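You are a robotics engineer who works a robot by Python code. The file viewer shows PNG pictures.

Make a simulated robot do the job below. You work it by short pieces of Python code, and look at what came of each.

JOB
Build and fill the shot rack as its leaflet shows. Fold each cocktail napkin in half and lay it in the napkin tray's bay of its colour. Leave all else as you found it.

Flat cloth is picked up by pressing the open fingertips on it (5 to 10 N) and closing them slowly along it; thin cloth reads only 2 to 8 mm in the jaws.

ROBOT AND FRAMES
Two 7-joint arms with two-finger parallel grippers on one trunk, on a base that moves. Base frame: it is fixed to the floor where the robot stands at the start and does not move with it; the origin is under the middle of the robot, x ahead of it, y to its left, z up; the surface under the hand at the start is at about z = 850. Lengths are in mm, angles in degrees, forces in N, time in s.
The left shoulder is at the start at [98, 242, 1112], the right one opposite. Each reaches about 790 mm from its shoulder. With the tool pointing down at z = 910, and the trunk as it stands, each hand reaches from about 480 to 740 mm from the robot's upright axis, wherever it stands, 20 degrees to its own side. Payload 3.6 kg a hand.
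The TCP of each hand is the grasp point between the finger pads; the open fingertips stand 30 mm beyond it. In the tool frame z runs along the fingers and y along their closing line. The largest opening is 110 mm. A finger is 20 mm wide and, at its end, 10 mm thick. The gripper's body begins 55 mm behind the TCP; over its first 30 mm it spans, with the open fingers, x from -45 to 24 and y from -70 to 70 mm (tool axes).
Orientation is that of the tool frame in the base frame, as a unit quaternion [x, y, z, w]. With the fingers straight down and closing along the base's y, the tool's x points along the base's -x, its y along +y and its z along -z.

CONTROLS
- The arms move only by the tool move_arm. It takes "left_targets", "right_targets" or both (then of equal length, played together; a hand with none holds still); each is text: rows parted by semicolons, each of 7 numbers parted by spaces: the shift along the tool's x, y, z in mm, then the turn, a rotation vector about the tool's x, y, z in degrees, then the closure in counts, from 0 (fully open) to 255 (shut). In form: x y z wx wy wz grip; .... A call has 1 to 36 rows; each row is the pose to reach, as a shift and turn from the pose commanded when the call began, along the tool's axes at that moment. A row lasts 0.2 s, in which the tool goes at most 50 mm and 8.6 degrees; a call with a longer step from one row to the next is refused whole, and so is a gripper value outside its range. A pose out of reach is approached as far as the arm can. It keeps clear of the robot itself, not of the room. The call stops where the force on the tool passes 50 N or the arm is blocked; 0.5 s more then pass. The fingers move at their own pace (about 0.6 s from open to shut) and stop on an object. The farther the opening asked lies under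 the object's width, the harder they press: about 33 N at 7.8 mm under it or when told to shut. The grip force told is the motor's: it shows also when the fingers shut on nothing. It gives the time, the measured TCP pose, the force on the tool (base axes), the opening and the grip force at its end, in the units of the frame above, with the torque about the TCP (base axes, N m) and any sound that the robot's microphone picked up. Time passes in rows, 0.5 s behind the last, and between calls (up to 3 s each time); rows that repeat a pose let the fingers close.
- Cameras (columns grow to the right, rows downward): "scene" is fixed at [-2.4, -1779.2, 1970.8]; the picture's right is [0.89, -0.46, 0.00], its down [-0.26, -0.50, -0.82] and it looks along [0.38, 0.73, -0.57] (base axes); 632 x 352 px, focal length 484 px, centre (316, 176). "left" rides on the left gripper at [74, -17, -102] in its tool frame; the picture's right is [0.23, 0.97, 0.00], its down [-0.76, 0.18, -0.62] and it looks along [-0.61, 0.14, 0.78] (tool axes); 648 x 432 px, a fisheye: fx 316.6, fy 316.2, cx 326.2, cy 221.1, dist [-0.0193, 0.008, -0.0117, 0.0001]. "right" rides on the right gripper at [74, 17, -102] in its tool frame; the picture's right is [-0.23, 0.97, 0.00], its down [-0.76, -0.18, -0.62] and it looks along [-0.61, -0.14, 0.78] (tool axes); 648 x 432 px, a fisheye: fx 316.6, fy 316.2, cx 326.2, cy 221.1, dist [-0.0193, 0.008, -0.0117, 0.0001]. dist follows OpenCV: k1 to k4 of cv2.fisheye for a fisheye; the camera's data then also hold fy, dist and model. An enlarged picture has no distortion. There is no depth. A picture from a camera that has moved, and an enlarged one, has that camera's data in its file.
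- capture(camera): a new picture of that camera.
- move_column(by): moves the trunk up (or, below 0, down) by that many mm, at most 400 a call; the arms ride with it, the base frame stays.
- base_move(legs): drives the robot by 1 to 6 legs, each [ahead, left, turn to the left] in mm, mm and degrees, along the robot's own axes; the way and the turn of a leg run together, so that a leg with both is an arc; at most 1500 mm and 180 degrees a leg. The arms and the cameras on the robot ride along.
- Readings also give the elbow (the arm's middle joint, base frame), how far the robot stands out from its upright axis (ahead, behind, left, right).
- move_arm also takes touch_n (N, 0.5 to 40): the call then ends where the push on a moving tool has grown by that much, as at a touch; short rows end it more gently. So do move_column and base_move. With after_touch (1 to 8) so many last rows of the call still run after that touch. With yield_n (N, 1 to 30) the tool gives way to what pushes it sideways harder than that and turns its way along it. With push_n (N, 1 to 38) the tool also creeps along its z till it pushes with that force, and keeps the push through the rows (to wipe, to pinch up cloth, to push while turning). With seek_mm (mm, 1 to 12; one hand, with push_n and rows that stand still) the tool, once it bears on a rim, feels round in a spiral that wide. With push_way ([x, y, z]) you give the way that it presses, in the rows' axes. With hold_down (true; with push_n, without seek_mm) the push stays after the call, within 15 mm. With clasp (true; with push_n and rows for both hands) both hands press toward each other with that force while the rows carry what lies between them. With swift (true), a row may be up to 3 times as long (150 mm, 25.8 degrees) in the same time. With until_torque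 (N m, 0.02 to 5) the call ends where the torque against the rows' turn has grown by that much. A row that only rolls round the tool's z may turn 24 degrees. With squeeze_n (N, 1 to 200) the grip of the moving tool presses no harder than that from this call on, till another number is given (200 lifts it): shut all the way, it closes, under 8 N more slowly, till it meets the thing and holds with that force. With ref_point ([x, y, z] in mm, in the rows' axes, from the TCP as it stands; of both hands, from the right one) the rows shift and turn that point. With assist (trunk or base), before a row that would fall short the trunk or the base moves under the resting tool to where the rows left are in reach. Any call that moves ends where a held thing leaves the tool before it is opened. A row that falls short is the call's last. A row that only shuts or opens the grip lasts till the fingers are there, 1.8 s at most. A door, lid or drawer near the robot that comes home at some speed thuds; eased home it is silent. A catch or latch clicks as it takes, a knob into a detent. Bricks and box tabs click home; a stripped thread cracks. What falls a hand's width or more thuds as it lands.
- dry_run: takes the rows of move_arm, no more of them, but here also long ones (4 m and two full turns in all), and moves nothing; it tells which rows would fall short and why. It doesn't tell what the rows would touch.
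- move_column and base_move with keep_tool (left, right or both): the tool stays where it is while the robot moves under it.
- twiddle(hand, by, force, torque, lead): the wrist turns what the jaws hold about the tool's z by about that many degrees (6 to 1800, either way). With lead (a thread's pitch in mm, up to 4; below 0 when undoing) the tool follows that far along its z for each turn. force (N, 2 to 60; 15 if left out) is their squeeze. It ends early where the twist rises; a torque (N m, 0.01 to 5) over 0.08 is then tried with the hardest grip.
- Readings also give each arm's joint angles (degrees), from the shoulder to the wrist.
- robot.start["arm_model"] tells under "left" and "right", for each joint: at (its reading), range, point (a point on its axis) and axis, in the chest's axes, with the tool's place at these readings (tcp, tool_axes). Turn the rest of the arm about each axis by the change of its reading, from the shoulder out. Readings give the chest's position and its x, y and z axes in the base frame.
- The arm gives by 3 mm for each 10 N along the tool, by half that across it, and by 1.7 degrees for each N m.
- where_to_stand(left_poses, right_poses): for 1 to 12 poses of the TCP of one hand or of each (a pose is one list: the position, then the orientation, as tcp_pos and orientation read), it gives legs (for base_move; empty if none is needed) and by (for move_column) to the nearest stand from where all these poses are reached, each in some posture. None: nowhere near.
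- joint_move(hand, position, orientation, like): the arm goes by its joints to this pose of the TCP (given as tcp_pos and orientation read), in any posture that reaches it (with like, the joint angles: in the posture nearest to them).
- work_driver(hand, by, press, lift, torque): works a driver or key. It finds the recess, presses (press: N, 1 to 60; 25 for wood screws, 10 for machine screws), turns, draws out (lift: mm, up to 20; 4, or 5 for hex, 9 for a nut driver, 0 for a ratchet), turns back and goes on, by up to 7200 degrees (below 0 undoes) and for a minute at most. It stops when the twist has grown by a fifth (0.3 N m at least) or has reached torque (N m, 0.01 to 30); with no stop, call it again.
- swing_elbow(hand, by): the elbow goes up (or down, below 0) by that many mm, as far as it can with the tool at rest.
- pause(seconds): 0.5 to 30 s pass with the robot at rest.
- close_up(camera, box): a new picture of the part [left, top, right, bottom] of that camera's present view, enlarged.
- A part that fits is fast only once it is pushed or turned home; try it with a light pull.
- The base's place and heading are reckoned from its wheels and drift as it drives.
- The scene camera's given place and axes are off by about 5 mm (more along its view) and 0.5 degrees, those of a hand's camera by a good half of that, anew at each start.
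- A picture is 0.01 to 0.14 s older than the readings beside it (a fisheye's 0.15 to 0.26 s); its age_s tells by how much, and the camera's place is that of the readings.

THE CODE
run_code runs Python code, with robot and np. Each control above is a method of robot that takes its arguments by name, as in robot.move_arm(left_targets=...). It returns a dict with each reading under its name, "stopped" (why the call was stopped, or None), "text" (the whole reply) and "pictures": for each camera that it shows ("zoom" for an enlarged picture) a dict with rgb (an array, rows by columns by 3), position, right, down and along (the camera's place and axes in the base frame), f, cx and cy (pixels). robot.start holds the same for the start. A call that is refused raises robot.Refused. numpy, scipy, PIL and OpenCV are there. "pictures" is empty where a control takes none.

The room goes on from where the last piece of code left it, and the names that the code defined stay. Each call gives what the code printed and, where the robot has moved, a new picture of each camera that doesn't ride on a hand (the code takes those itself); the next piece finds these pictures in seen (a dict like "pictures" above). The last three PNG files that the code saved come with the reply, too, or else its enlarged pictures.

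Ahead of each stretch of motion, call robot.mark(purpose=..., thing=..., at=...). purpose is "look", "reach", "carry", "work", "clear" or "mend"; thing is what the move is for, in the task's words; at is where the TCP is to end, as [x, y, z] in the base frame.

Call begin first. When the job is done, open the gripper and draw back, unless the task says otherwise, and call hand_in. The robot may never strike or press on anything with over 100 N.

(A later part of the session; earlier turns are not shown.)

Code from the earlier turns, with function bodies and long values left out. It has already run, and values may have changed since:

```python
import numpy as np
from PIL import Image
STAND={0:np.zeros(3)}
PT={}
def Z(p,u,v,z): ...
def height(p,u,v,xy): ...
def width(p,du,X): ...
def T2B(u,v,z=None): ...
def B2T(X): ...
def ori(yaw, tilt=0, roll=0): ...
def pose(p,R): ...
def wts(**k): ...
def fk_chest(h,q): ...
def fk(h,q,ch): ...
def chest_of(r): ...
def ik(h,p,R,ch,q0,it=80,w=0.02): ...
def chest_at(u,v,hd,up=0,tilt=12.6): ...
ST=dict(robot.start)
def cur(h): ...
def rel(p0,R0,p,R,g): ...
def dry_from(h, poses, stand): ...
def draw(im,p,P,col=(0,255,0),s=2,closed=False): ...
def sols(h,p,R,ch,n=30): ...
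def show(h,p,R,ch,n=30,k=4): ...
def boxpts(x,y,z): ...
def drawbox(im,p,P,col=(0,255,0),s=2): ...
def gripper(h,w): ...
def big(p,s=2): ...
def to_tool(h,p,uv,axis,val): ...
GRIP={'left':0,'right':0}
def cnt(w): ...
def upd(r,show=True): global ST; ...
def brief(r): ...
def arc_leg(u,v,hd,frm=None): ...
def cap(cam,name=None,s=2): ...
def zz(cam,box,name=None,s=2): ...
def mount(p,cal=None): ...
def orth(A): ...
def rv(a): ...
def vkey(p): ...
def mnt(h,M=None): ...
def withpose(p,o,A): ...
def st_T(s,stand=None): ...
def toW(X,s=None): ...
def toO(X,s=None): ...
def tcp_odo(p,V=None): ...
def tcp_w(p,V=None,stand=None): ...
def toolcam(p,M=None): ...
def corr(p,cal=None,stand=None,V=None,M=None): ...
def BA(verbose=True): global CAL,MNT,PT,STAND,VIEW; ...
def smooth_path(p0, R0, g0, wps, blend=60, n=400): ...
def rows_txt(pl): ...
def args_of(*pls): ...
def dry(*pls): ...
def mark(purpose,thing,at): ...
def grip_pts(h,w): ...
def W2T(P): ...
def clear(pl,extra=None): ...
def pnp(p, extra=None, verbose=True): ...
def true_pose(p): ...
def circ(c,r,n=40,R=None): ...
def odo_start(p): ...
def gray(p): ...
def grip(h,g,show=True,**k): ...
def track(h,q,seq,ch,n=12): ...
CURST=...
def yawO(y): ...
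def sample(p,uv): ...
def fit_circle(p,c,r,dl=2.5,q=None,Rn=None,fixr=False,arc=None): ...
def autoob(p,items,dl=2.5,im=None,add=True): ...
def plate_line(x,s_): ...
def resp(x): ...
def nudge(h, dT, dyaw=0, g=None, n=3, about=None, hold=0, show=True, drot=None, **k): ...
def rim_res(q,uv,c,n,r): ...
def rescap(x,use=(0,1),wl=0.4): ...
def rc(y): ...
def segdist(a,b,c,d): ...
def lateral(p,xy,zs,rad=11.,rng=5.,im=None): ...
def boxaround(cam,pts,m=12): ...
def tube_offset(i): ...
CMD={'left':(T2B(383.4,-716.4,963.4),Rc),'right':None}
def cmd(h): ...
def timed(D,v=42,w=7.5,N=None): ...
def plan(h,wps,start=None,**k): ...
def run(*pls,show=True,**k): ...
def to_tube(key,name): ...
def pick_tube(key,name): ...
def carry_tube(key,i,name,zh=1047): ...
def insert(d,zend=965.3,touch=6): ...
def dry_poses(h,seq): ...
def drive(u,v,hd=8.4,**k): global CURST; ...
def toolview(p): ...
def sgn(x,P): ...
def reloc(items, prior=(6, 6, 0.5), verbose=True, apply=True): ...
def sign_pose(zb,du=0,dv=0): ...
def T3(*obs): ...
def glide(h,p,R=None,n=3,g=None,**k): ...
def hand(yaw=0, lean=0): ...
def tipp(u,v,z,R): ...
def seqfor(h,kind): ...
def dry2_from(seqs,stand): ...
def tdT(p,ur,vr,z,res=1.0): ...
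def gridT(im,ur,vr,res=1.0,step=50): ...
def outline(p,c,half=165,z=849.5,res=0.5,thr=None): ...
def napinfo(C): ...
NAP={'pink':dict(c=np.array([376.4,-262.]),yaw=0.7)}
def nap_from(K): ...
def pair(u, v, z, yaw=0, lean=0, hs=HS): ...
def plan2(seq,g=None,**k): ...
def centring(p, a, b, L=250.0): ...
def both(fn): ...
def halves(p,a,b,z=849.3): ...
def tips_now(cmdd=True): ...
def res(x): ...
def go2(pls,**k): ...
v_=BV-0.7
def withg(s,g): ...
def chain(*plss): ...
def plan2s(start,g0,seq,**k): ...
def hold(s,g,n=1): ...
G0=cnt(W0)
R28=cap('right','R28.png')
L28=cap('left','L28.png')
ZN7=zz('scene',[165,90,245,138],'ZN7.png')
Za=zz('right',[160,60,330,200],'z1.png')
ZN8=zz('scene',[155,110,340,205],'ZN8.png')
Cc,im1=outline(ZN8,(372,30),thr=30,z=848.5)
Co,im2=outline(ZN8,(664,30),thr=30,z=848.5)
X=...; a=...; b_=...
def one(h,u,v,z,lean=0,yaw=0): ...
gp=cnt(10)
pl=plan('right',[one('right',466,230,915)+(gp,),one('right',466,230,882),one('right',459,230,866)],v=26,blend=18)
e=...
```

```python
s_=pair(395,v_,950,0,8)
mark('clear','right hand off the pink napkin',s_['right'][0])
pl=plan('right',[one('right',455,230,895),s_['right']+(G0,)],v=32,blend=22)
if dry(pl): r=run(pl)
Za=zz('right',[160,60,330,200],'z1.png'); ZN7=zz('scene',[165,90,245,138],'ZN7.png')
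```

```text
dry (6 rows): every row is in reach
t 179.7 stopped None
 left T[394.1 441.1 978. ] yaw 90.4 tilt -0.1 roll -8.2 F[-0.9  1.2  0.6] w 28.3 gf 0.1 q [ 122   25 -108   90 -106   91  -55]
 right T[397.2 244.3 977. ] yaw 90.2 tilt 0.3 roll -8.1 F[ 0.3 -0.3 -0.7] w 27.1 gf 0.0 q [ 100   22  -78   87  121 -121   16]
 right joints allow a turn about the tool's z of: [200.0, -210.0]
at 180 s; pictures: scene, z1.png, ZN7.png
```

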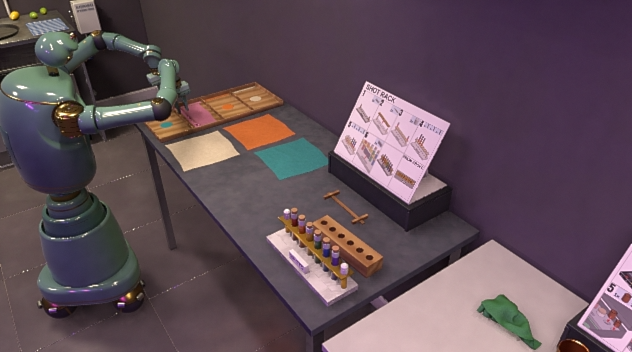

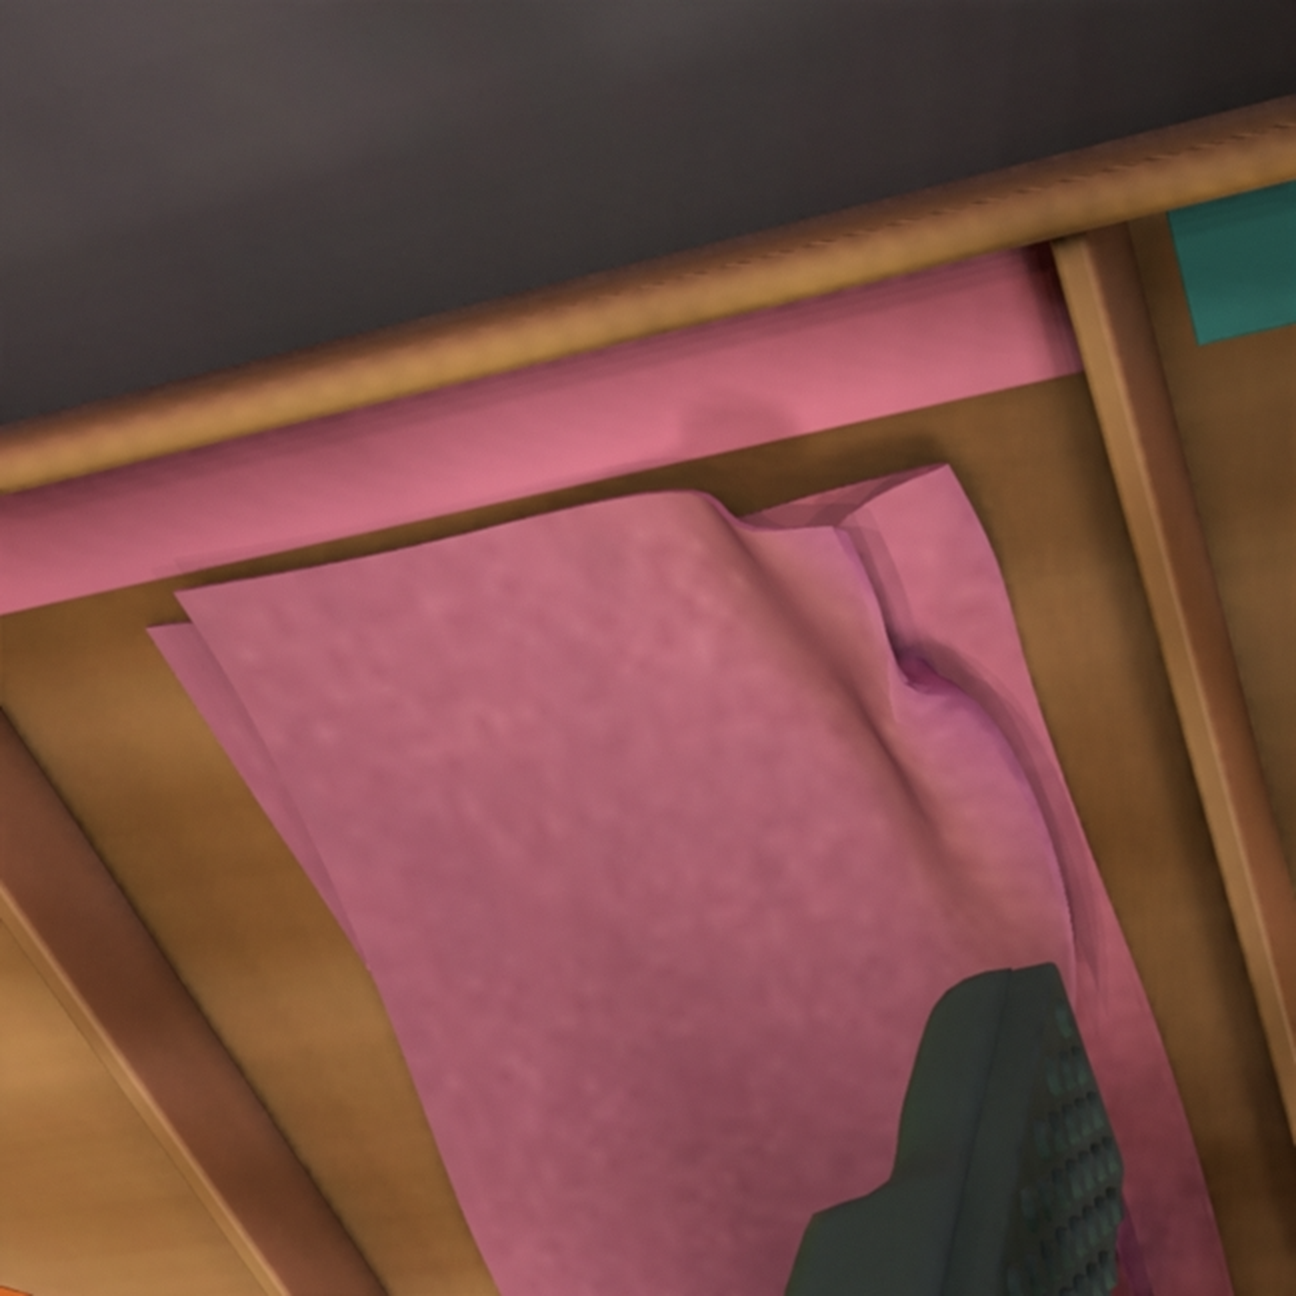

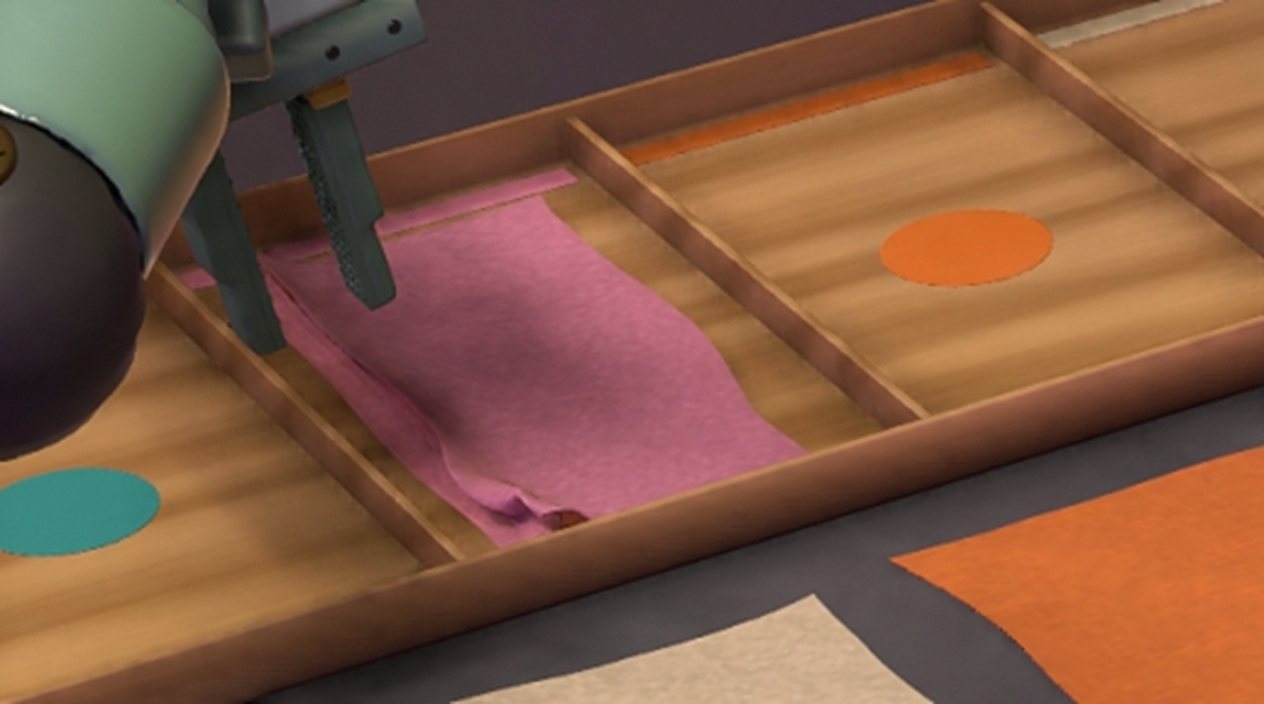

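```python
for a,b_ in (((840,530),(543,516)),((745,522),(565,508)),((890,650),(517,492)),((700,490),(590,520))):
    X,e=T3((Za,a),(ZN7,b_)); print(W2T(X),e)
NAP['cream']=nap_from({k:W2T(PT['cr'+k]) for k in ('NL','NR','FL','FR')}); print(NAP['cream'])
def goto_tips(u,v,hd=8.4):
    # drive so that the middle of the fingertips lands on (u,v)
    x,y,h0=ST['robot x, y, heading']; bW=W2T(toW([x,y,0])); c,_,_=tips_now(); a=np.radians(hd-h0-STAND[CURST][2]); d=c[:2]-bW[:2]
    d=np.array([d[0]*np.cos(a)-d[1]*np.sin(a),d[0]*np.sin(a)+d[1]*np.cos(a)]); return drive(u-d[0],v-d[1],hd)
N=NAP['cream']
mark('reach','cream napkin',pair(*N['c'],851)['right'][0])
r=goto_tips(N['c'][0]+4,N['c'][1]-4)
R30=cap('right','R30.png'); L30=cap('left','L30.png'); print(tips_now(False))
```

```text
[450.2 218.5 865.7] [0.7, 0.7]
[457.8 215.  868.6] [1.9, 1.9]
[447.4 230.7 870.2] [0.8, 0.8]
[464.2 212.1 863.3] [1.7, 1.7]
{'c': array([376.6,  31.3]), 'yaw': np.float64(-2.901662151782791), 'yaw_u': np.float64(-3.6515703993930817), 'size': (np.float64(252.4863502820491), np.float64(249.23809386808014))}
t 182.4 stopped None
 left T[381.7 131.6 978.6] yaw 90.4 tilt -0.1 roll -8.2 F[-0.3 -0.1  0.2] w 28.3 gf 0.1 q [ 122   25 -108   90 -106   91  -55]
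 right T[384. -64. 977.] yaw 90.2 tilt 0.3 roll -8.1 F[ 0.2 -0.3  0.9] w 27.1 gf 0.1 q [ 100   22  -78   87  121 -121   16]
leg [ -15.3 -308.4   -0.3] now [-194.9   14.     0. ] 8.797522563715887
(array([381.2,  29.6, 948.1]), np.float64(97.73662076613681), np.float64(0.43432452256536774))
at 182 s; pictures: scene, R30.png, L30.png
```

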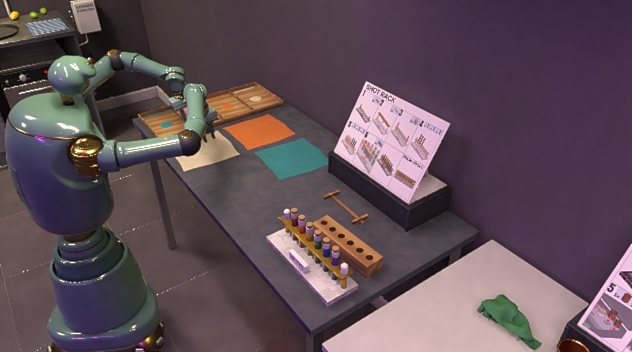

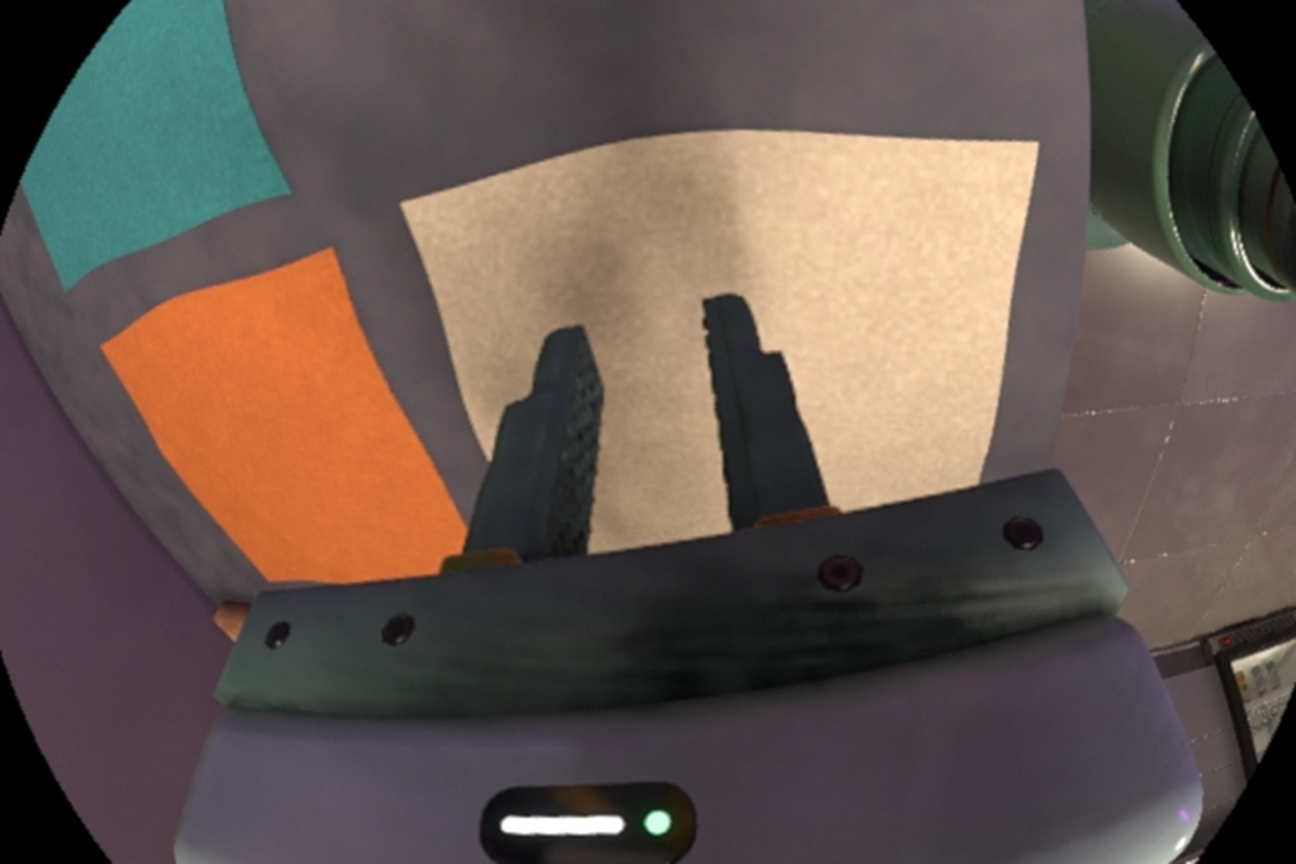

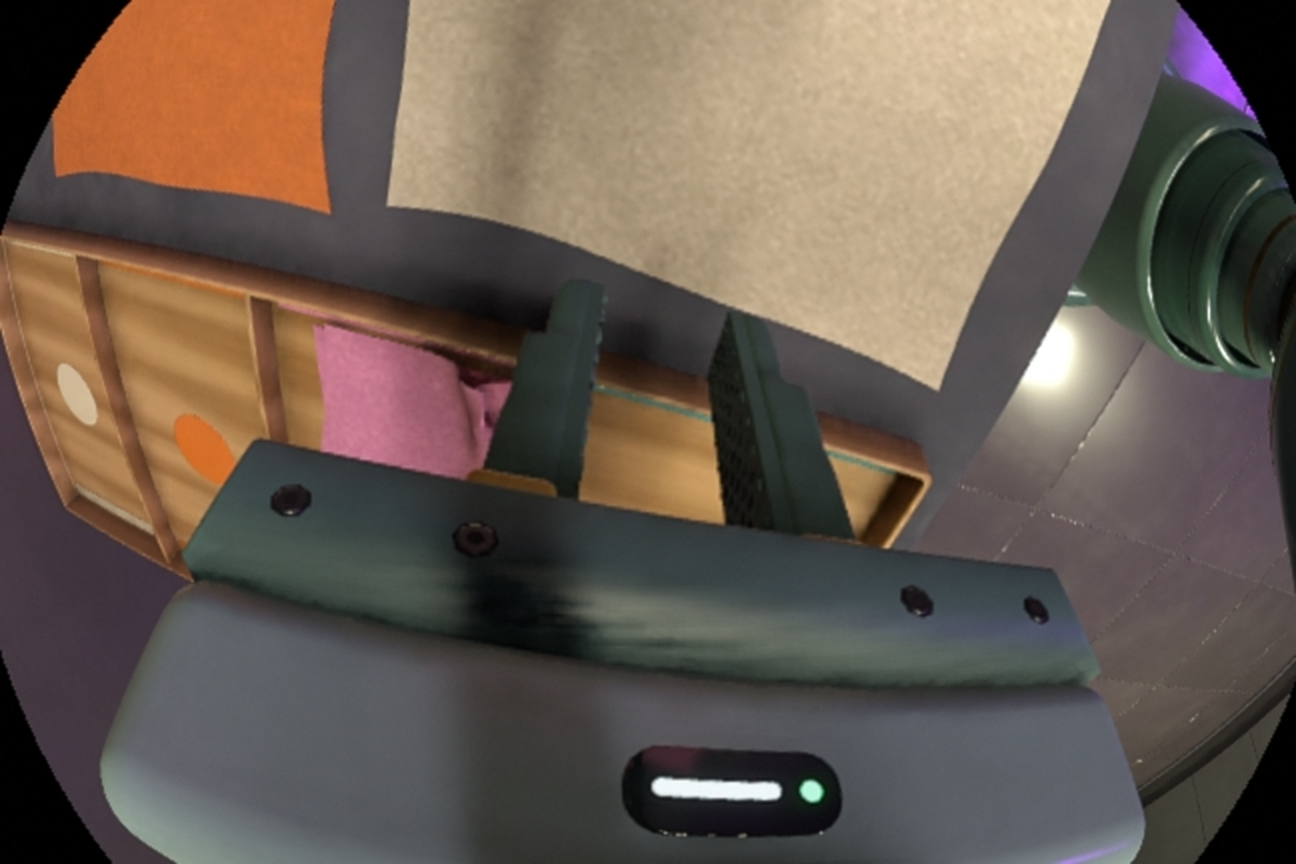

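```python
reloc([(R30,'crNR',(1039,142)),(R30,'crFR',(400,204)),(R30,'orNR',(333,246)),(R30,'tealNL',(292,193)),(L30,'crNL',(940,391)),(L30,'crFL',(387,205)),(L30,'orNL',(331,214))])
c=N['c']+[2,-3.5]
pls=plan2([pair(*c,885,N['yaw']),pair(*c,857,N['yaw'])],blend=20,v=32)
r=go2(pls)
R31=cap('right','R31.png'); L31=cap('left','L31.png')
print({h:B2T(CMD[h][0]) for h in CMD})
```

```text
stand [-5.6 -3.1 -0.2] -> [-6.2 -2.7 -0.5] res [ 0.   0.3  0.2  0.3 -0.1  0.6  0.2 -0.3 -0.4 -0.5  1.   0.3 -0.3 -1.3]
dry (6 rows): every row is in reach
t 183.9 stopped None
 left T[390.  132.7 886.1] yaw 87.8 tilt -0.1 roll -0.2 F[-0.4  0.1  0. ] w 28.3 gf 0.1 q [ 111   21 -111   80 -104   88  -63]
 right T[379.9 -63.1 887.6] yaw 87.6 tilt 0.1 roll 0.1 F[-0.4 -0.4 -0.7] w 27.1 gf 0.1 q [  91   19  -80   80  117 -116   11]
 left joints allow a turn about the tool's z of: [110.0, -260.0] | right joints allow a turn about the tool's z of: [200.0, -200.0]
{'left': array([389. , 132.9, 887. ]), 'right': array([380.9, -62.9, 887. ])}
at 184 s; pictures: scene, R31.png, L31.png
```

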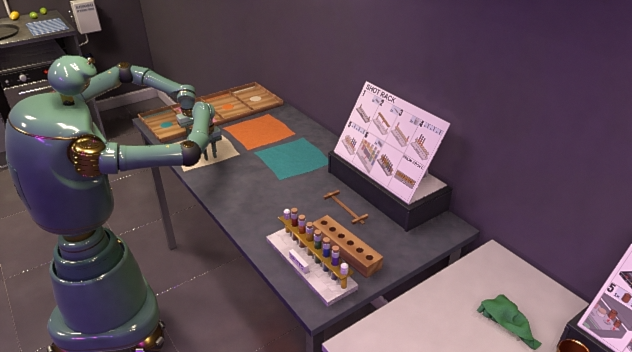

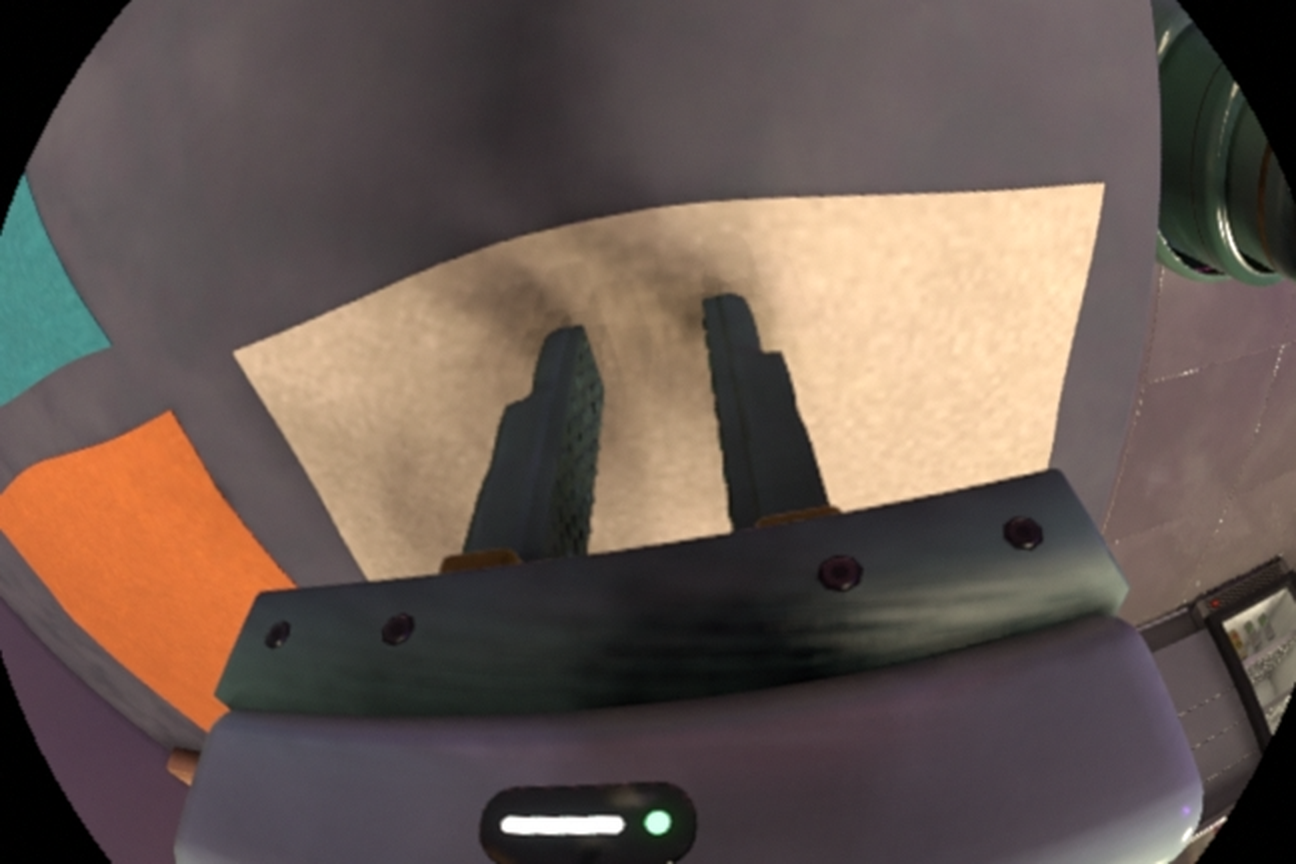

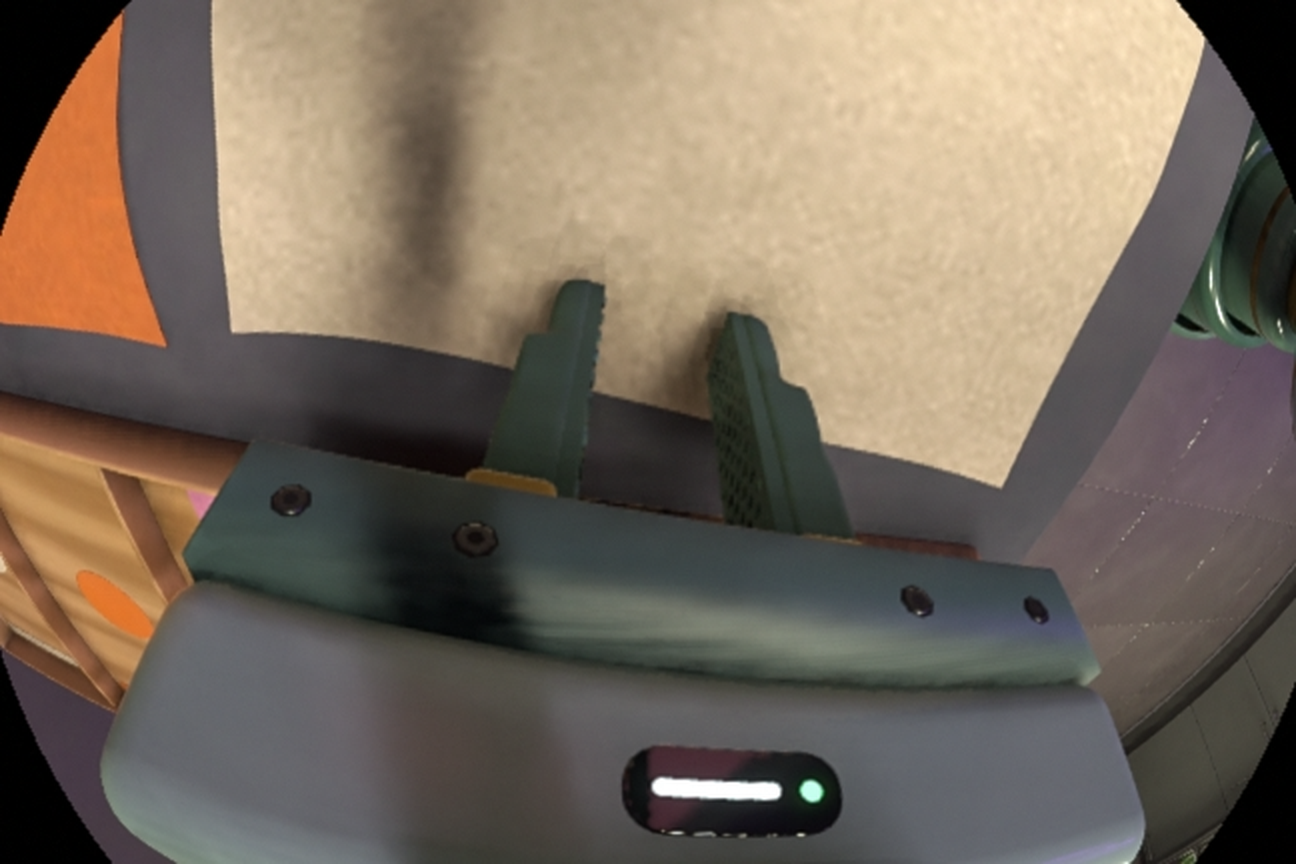

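```python
centring(R31,(1105,182),(233,353),252); centring(L31,(1003,489),(231,332),252)
```

```text
right z 847.9 [242.8 -86.5] [ 494.3 -102.9] tip [372.5 -70.2 857.6] off centre (far +) 2.4, from edge 24.7
left z 848.9 [258.  161.9] [509.5 146.1] tip [384.6 125.4 856.1] off centre (far +) 2.7, from edge -28.5
at 184 s; pictures: none, as the robot has not moved
```

```python
def pinch(d={'left':(0,0),'right':(0,0)},ws=(23,18,13,8,3),n=5):
    gs=[None]*n+[cnt(w) for w in ws]+[255,255]
    def f(h,p,R):
        q=p+T2B(*d[h],0); q[2]=882.; return [(q,R,GRIP[h] if g is None else g) for g in gs]
    r=run(*both(f),push_n=7); print([l for l in r['text'].split('\n') if 'torque' in l]); return r
mark('work','pinch the cream napkin along its midline',cmd('right')[0]-[0,0,6])
r=pinch({'left':(0,0),'right':(-0.8,0)})
R32=cap('right','R32.png'); L32=cap('left','L32.png'); zz('right',[260,90,380,200],'z1.png')
```

```text
t 192.4 stopped None
 left T[389.4 132.3 881.4] yaw 87.8 tilt 0.1 roll -0.4 F[ 1.3 -0.5  8. ] w 1.5 gf 0.0 q [ 110   21 -111   80 -104   87  -62]
 right T[378.4 -62.2 881.4] yaw 87.6 tilt 0.2 roll -0.1 F[-0.1  1.5  6.3] w 1.9 gf 33.5 q [  90   19  -80   80  116 -115   11]
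 left joints allow a turn about the tool's z of: [110.0, -260.0] | right joints allow a turn about the tool's z of: [200.0, -200.0]
['left_wrist_torque: [0.02, 0.0, 0.0]', 'right_wrist_torque: [0.04, 0.02, -0.04]']
at 192 s; pictures: scene, R32.png, L32.png, z1.png
```

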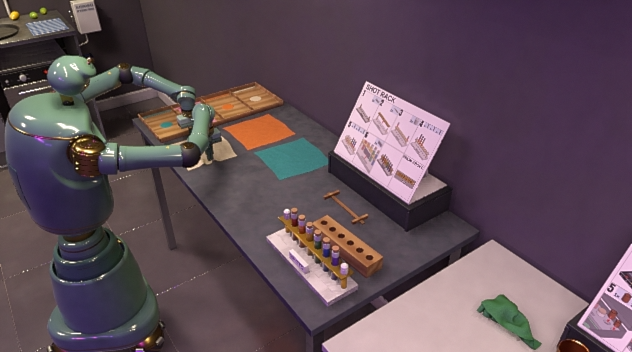

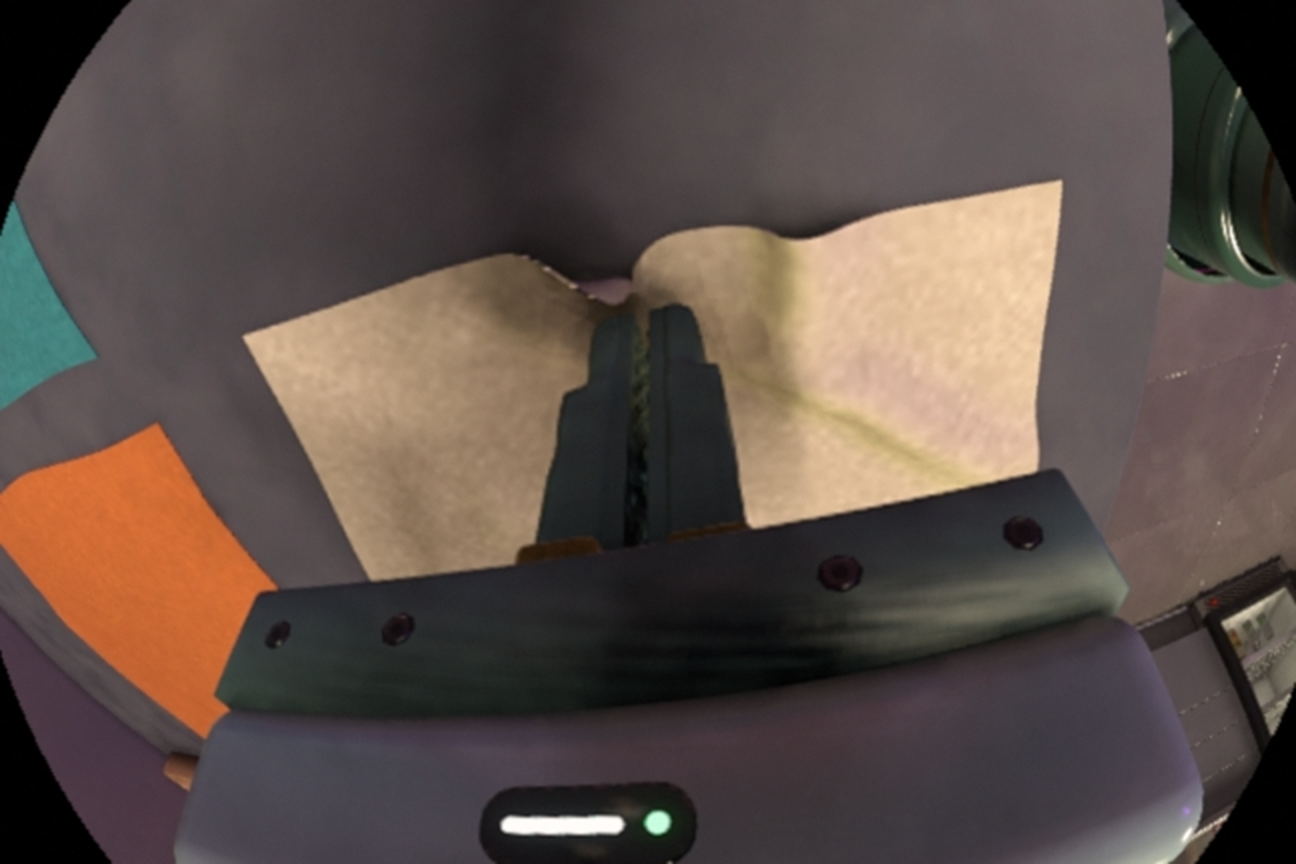

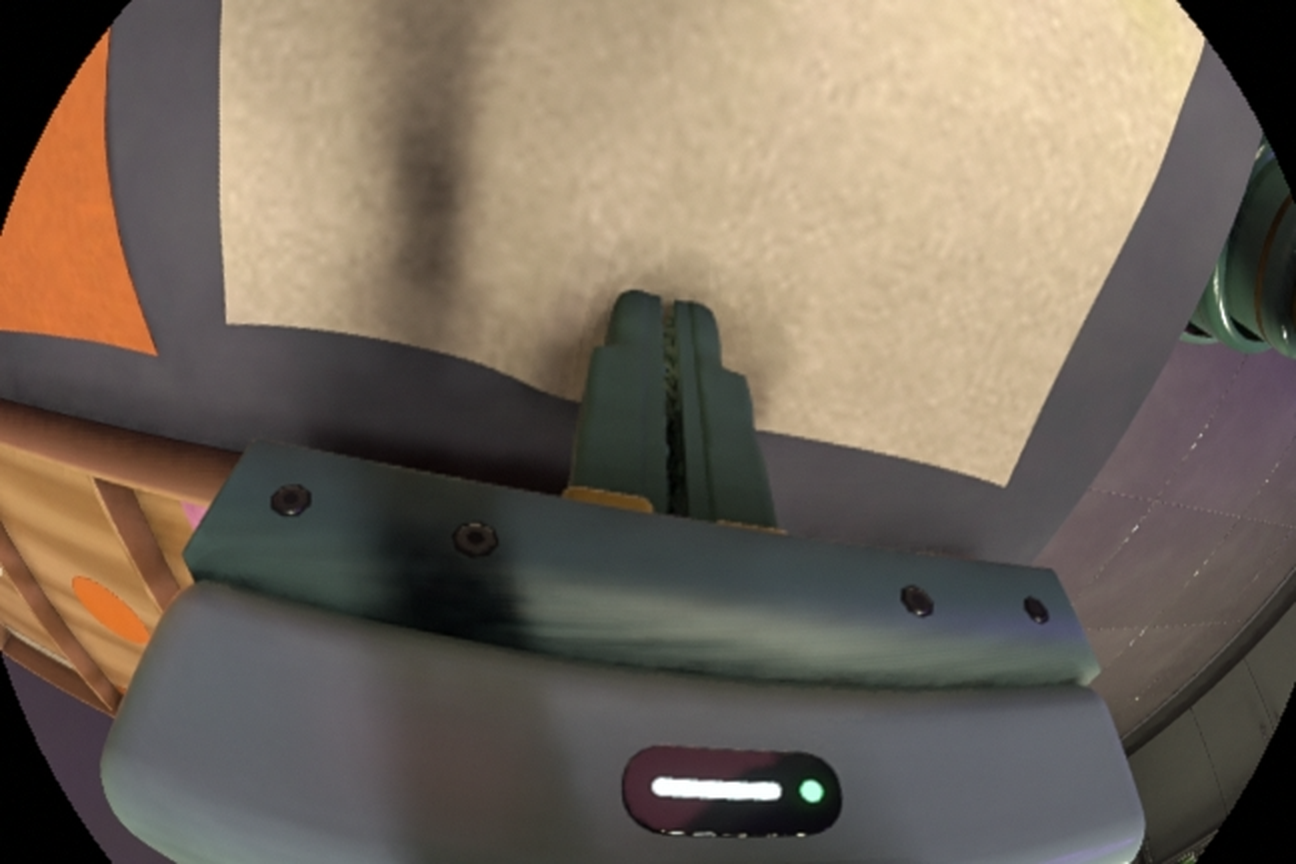

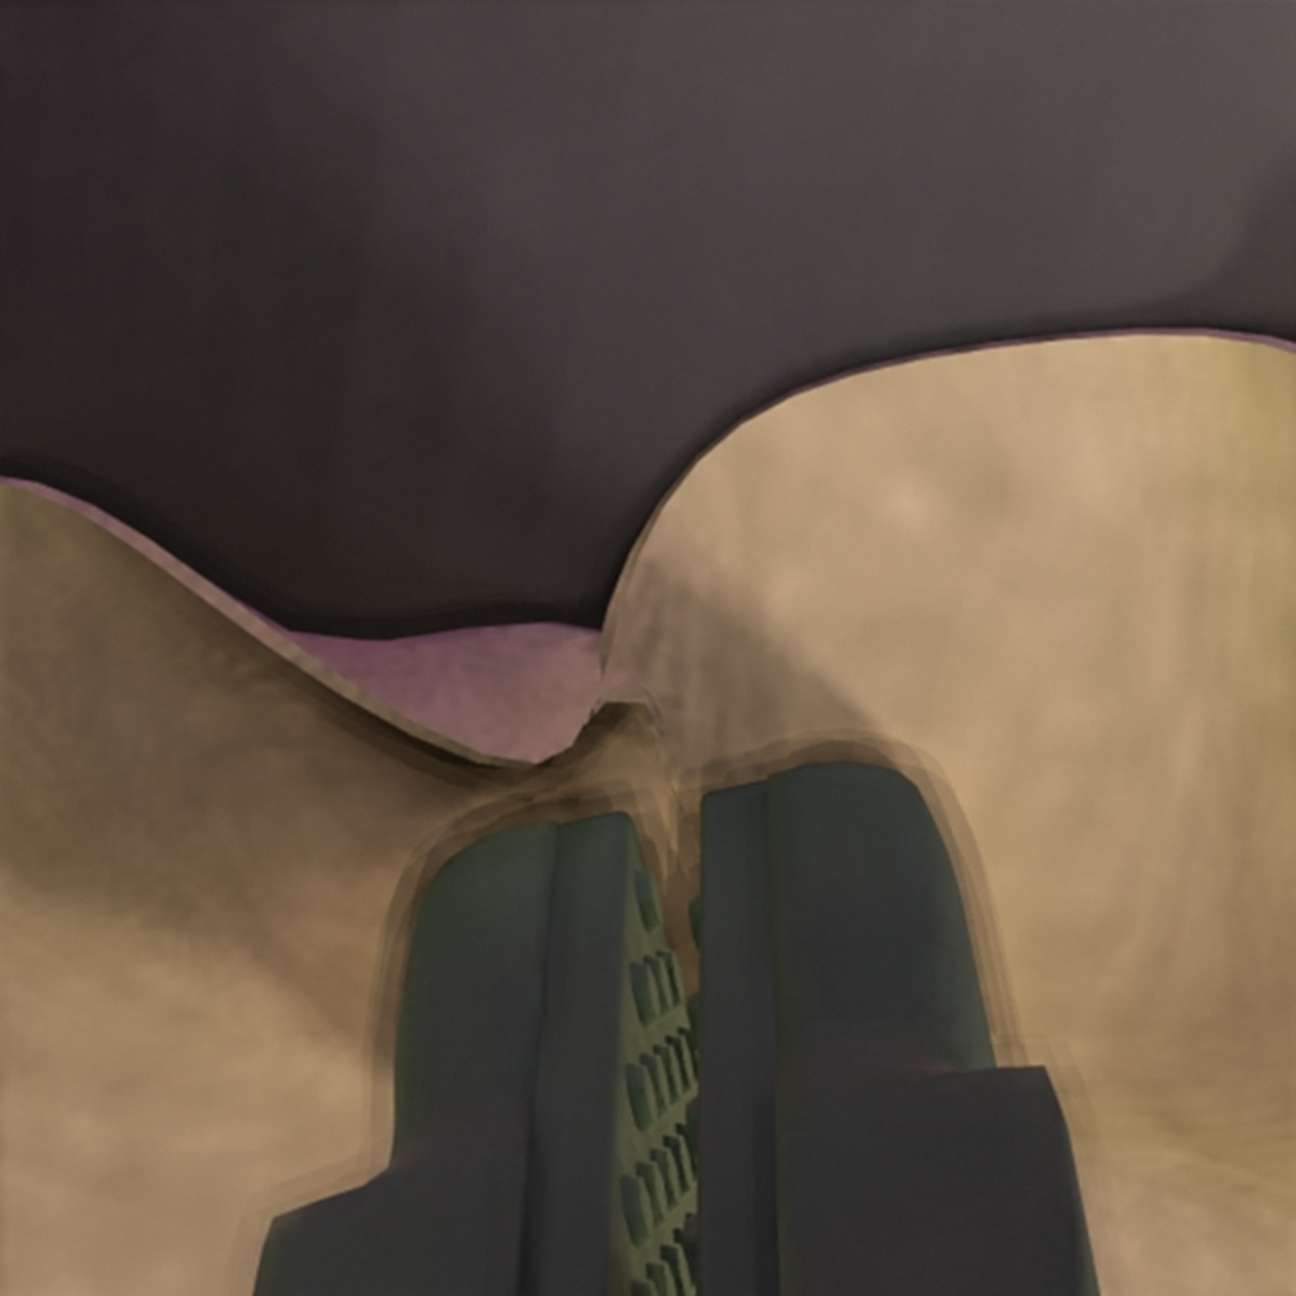

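```python
halves(R32,(1062,180),(243,336),848.3); halves(L32,(1006,487),(226,323),848.3)
mark('mend','spread the fingers on the cream napkin for a wider pinch',cur('right')[0])
W0=44; G0=cnt(W0)
r=run(*both(lambda h,p,R:[(p,R,cnt(w)) for w in (14,28,W0)]),push_n=5)
R33=cap('right','R33.png'); L33=cap('left','L33.png')
```

```text
right [261.3 -90.2] [ 479.2 -107.1] tip [371.1 -69.2 851.4] near 108.6 far 109.9
left [261.1 157.3] [507.5 140.6] tip [384.1 125.1 851.4] near 124.4 far 122.4
t 194.0 stopped None
 left T[389.2 132.7 881.5] yaw 87.9 tilt -0.0 roll 0.0 F[-2.2  1.1  7.5] w 43.2 gf 0.1 q [ 110   21 -111   79 -104   87  -62]
 right T[378.8 -62.6 881.3] yaw 87.8 tilt 0.1 roll 0.1 F[0.2 0.3 3.8] w 43.3 gf 0.0 q [  90   19  -80   80  116 -115   11]
 left joints allow a turn about the tool's z of: [110.0, -260.0] | right joints allow a turn about the tool's z of: [200.0, -200.0]
at 194 s; pictures: scene, R33.png, L33.png
```

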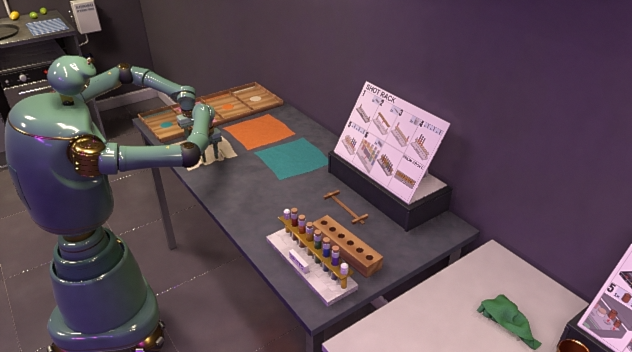

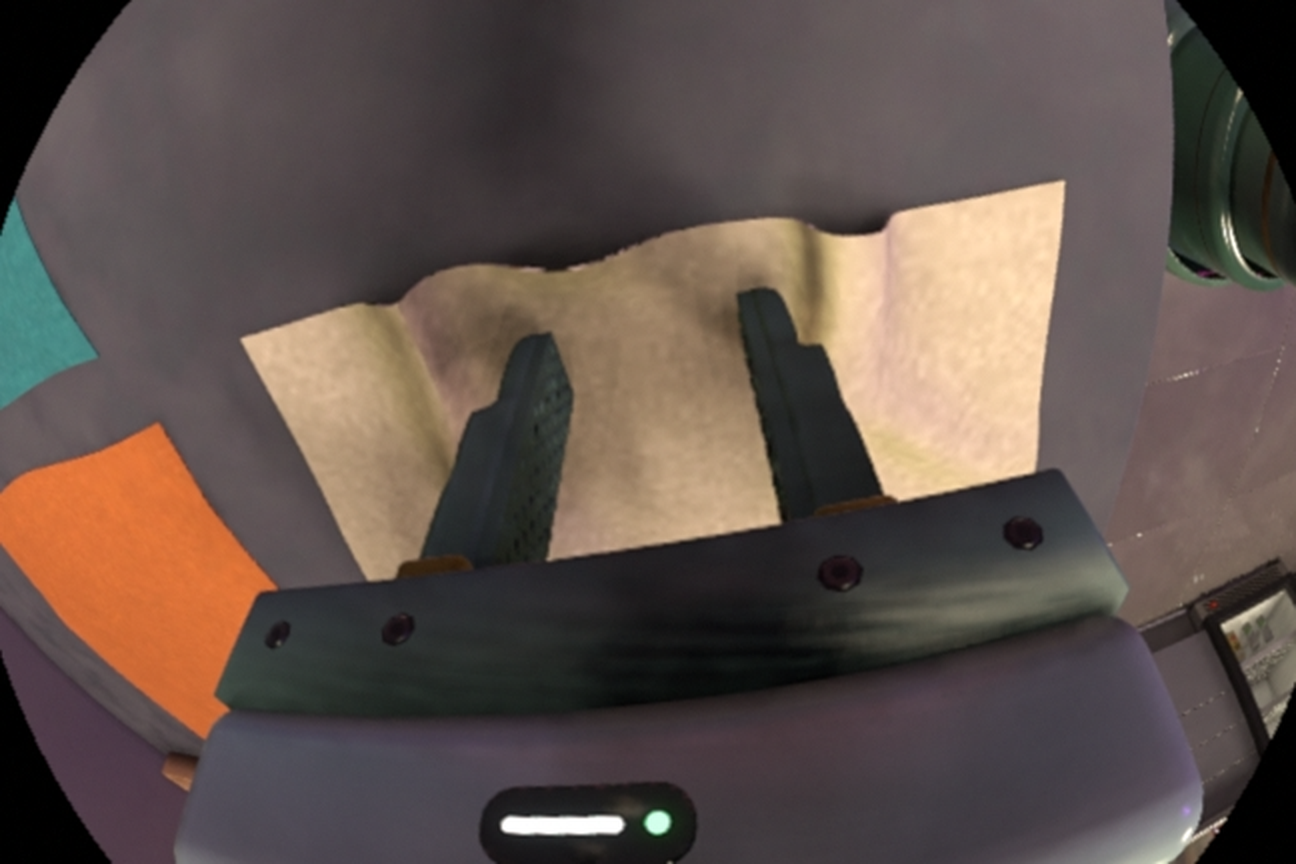

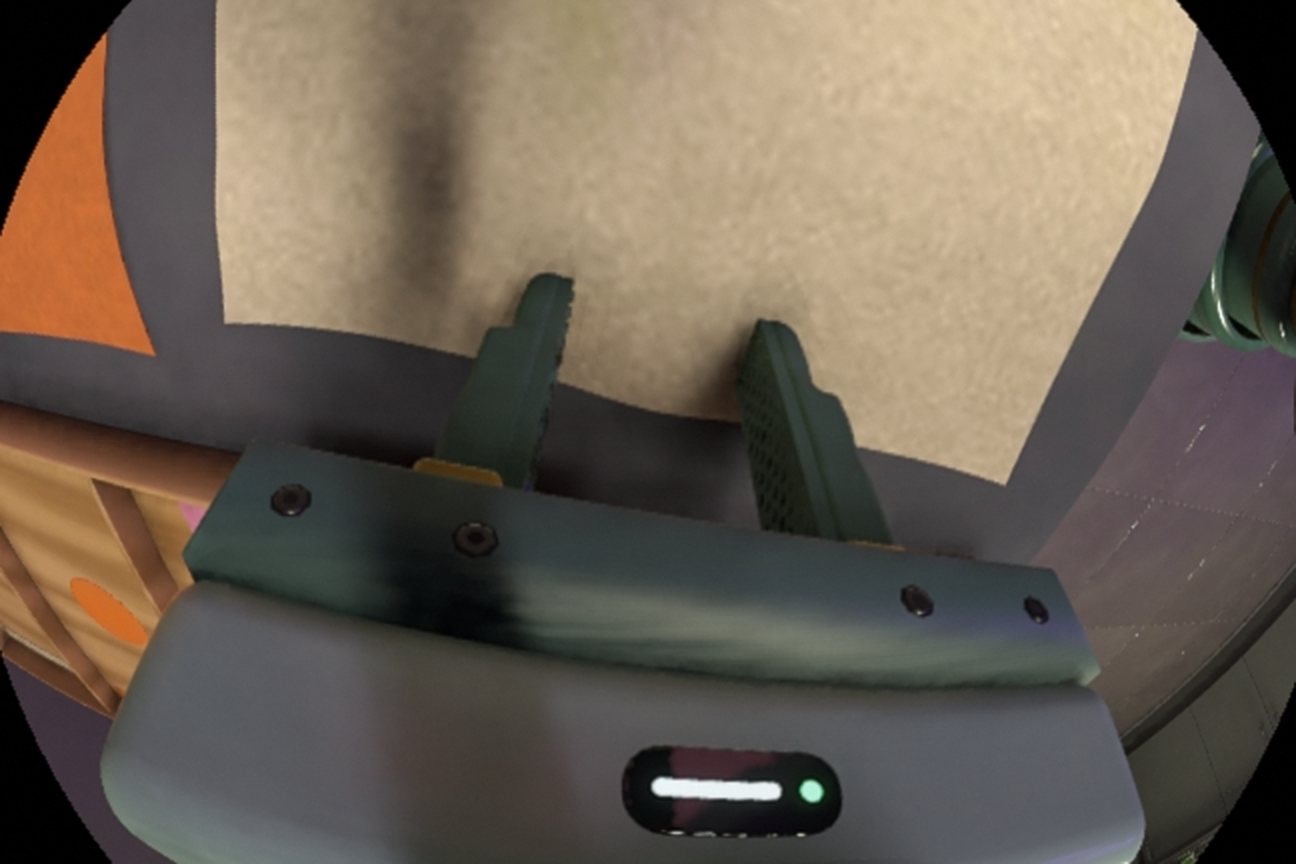

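```python
mark('work','pinch the cream napkin along its midline',cur('right')[0])
gs=[G0]*2+[cnt(w) for w in (38,32,26,20,14,8)]+[255,255]
r=run(*both(lambda h,p,R:[(p,R,g) for g in gs]),push_n=7)
R34=cap('right','R34.png'); L34=cap('left','L34.png'); zz('right',[260,90,380,200],'z1.png')
```

```text
t 202.2 stopped None
 left T[389.  132.4 881.5] yaw 87.6 tilt -0.1 roll -0.1 F[-1.8  0.   6.6] w 2.0 gf 14.8 q [ 110   21 -111   80 -104   87  -62]
 right T[378.6 -62.5 881.3] yaw 87.8 tilt 0.2 roll -0.3 F[1.4 0.5 6.8] w 2.2 gf 15.8 q [  90   19  -80   80  116 -115   11]
 left joints allow a turn about the tool's z of: [110.0, -260.0] | right joints allow a turn about the tool's z of: [200.0, -200.0]
at 202 s; pictures: scene, R34.png, L34.png, z1.png
```

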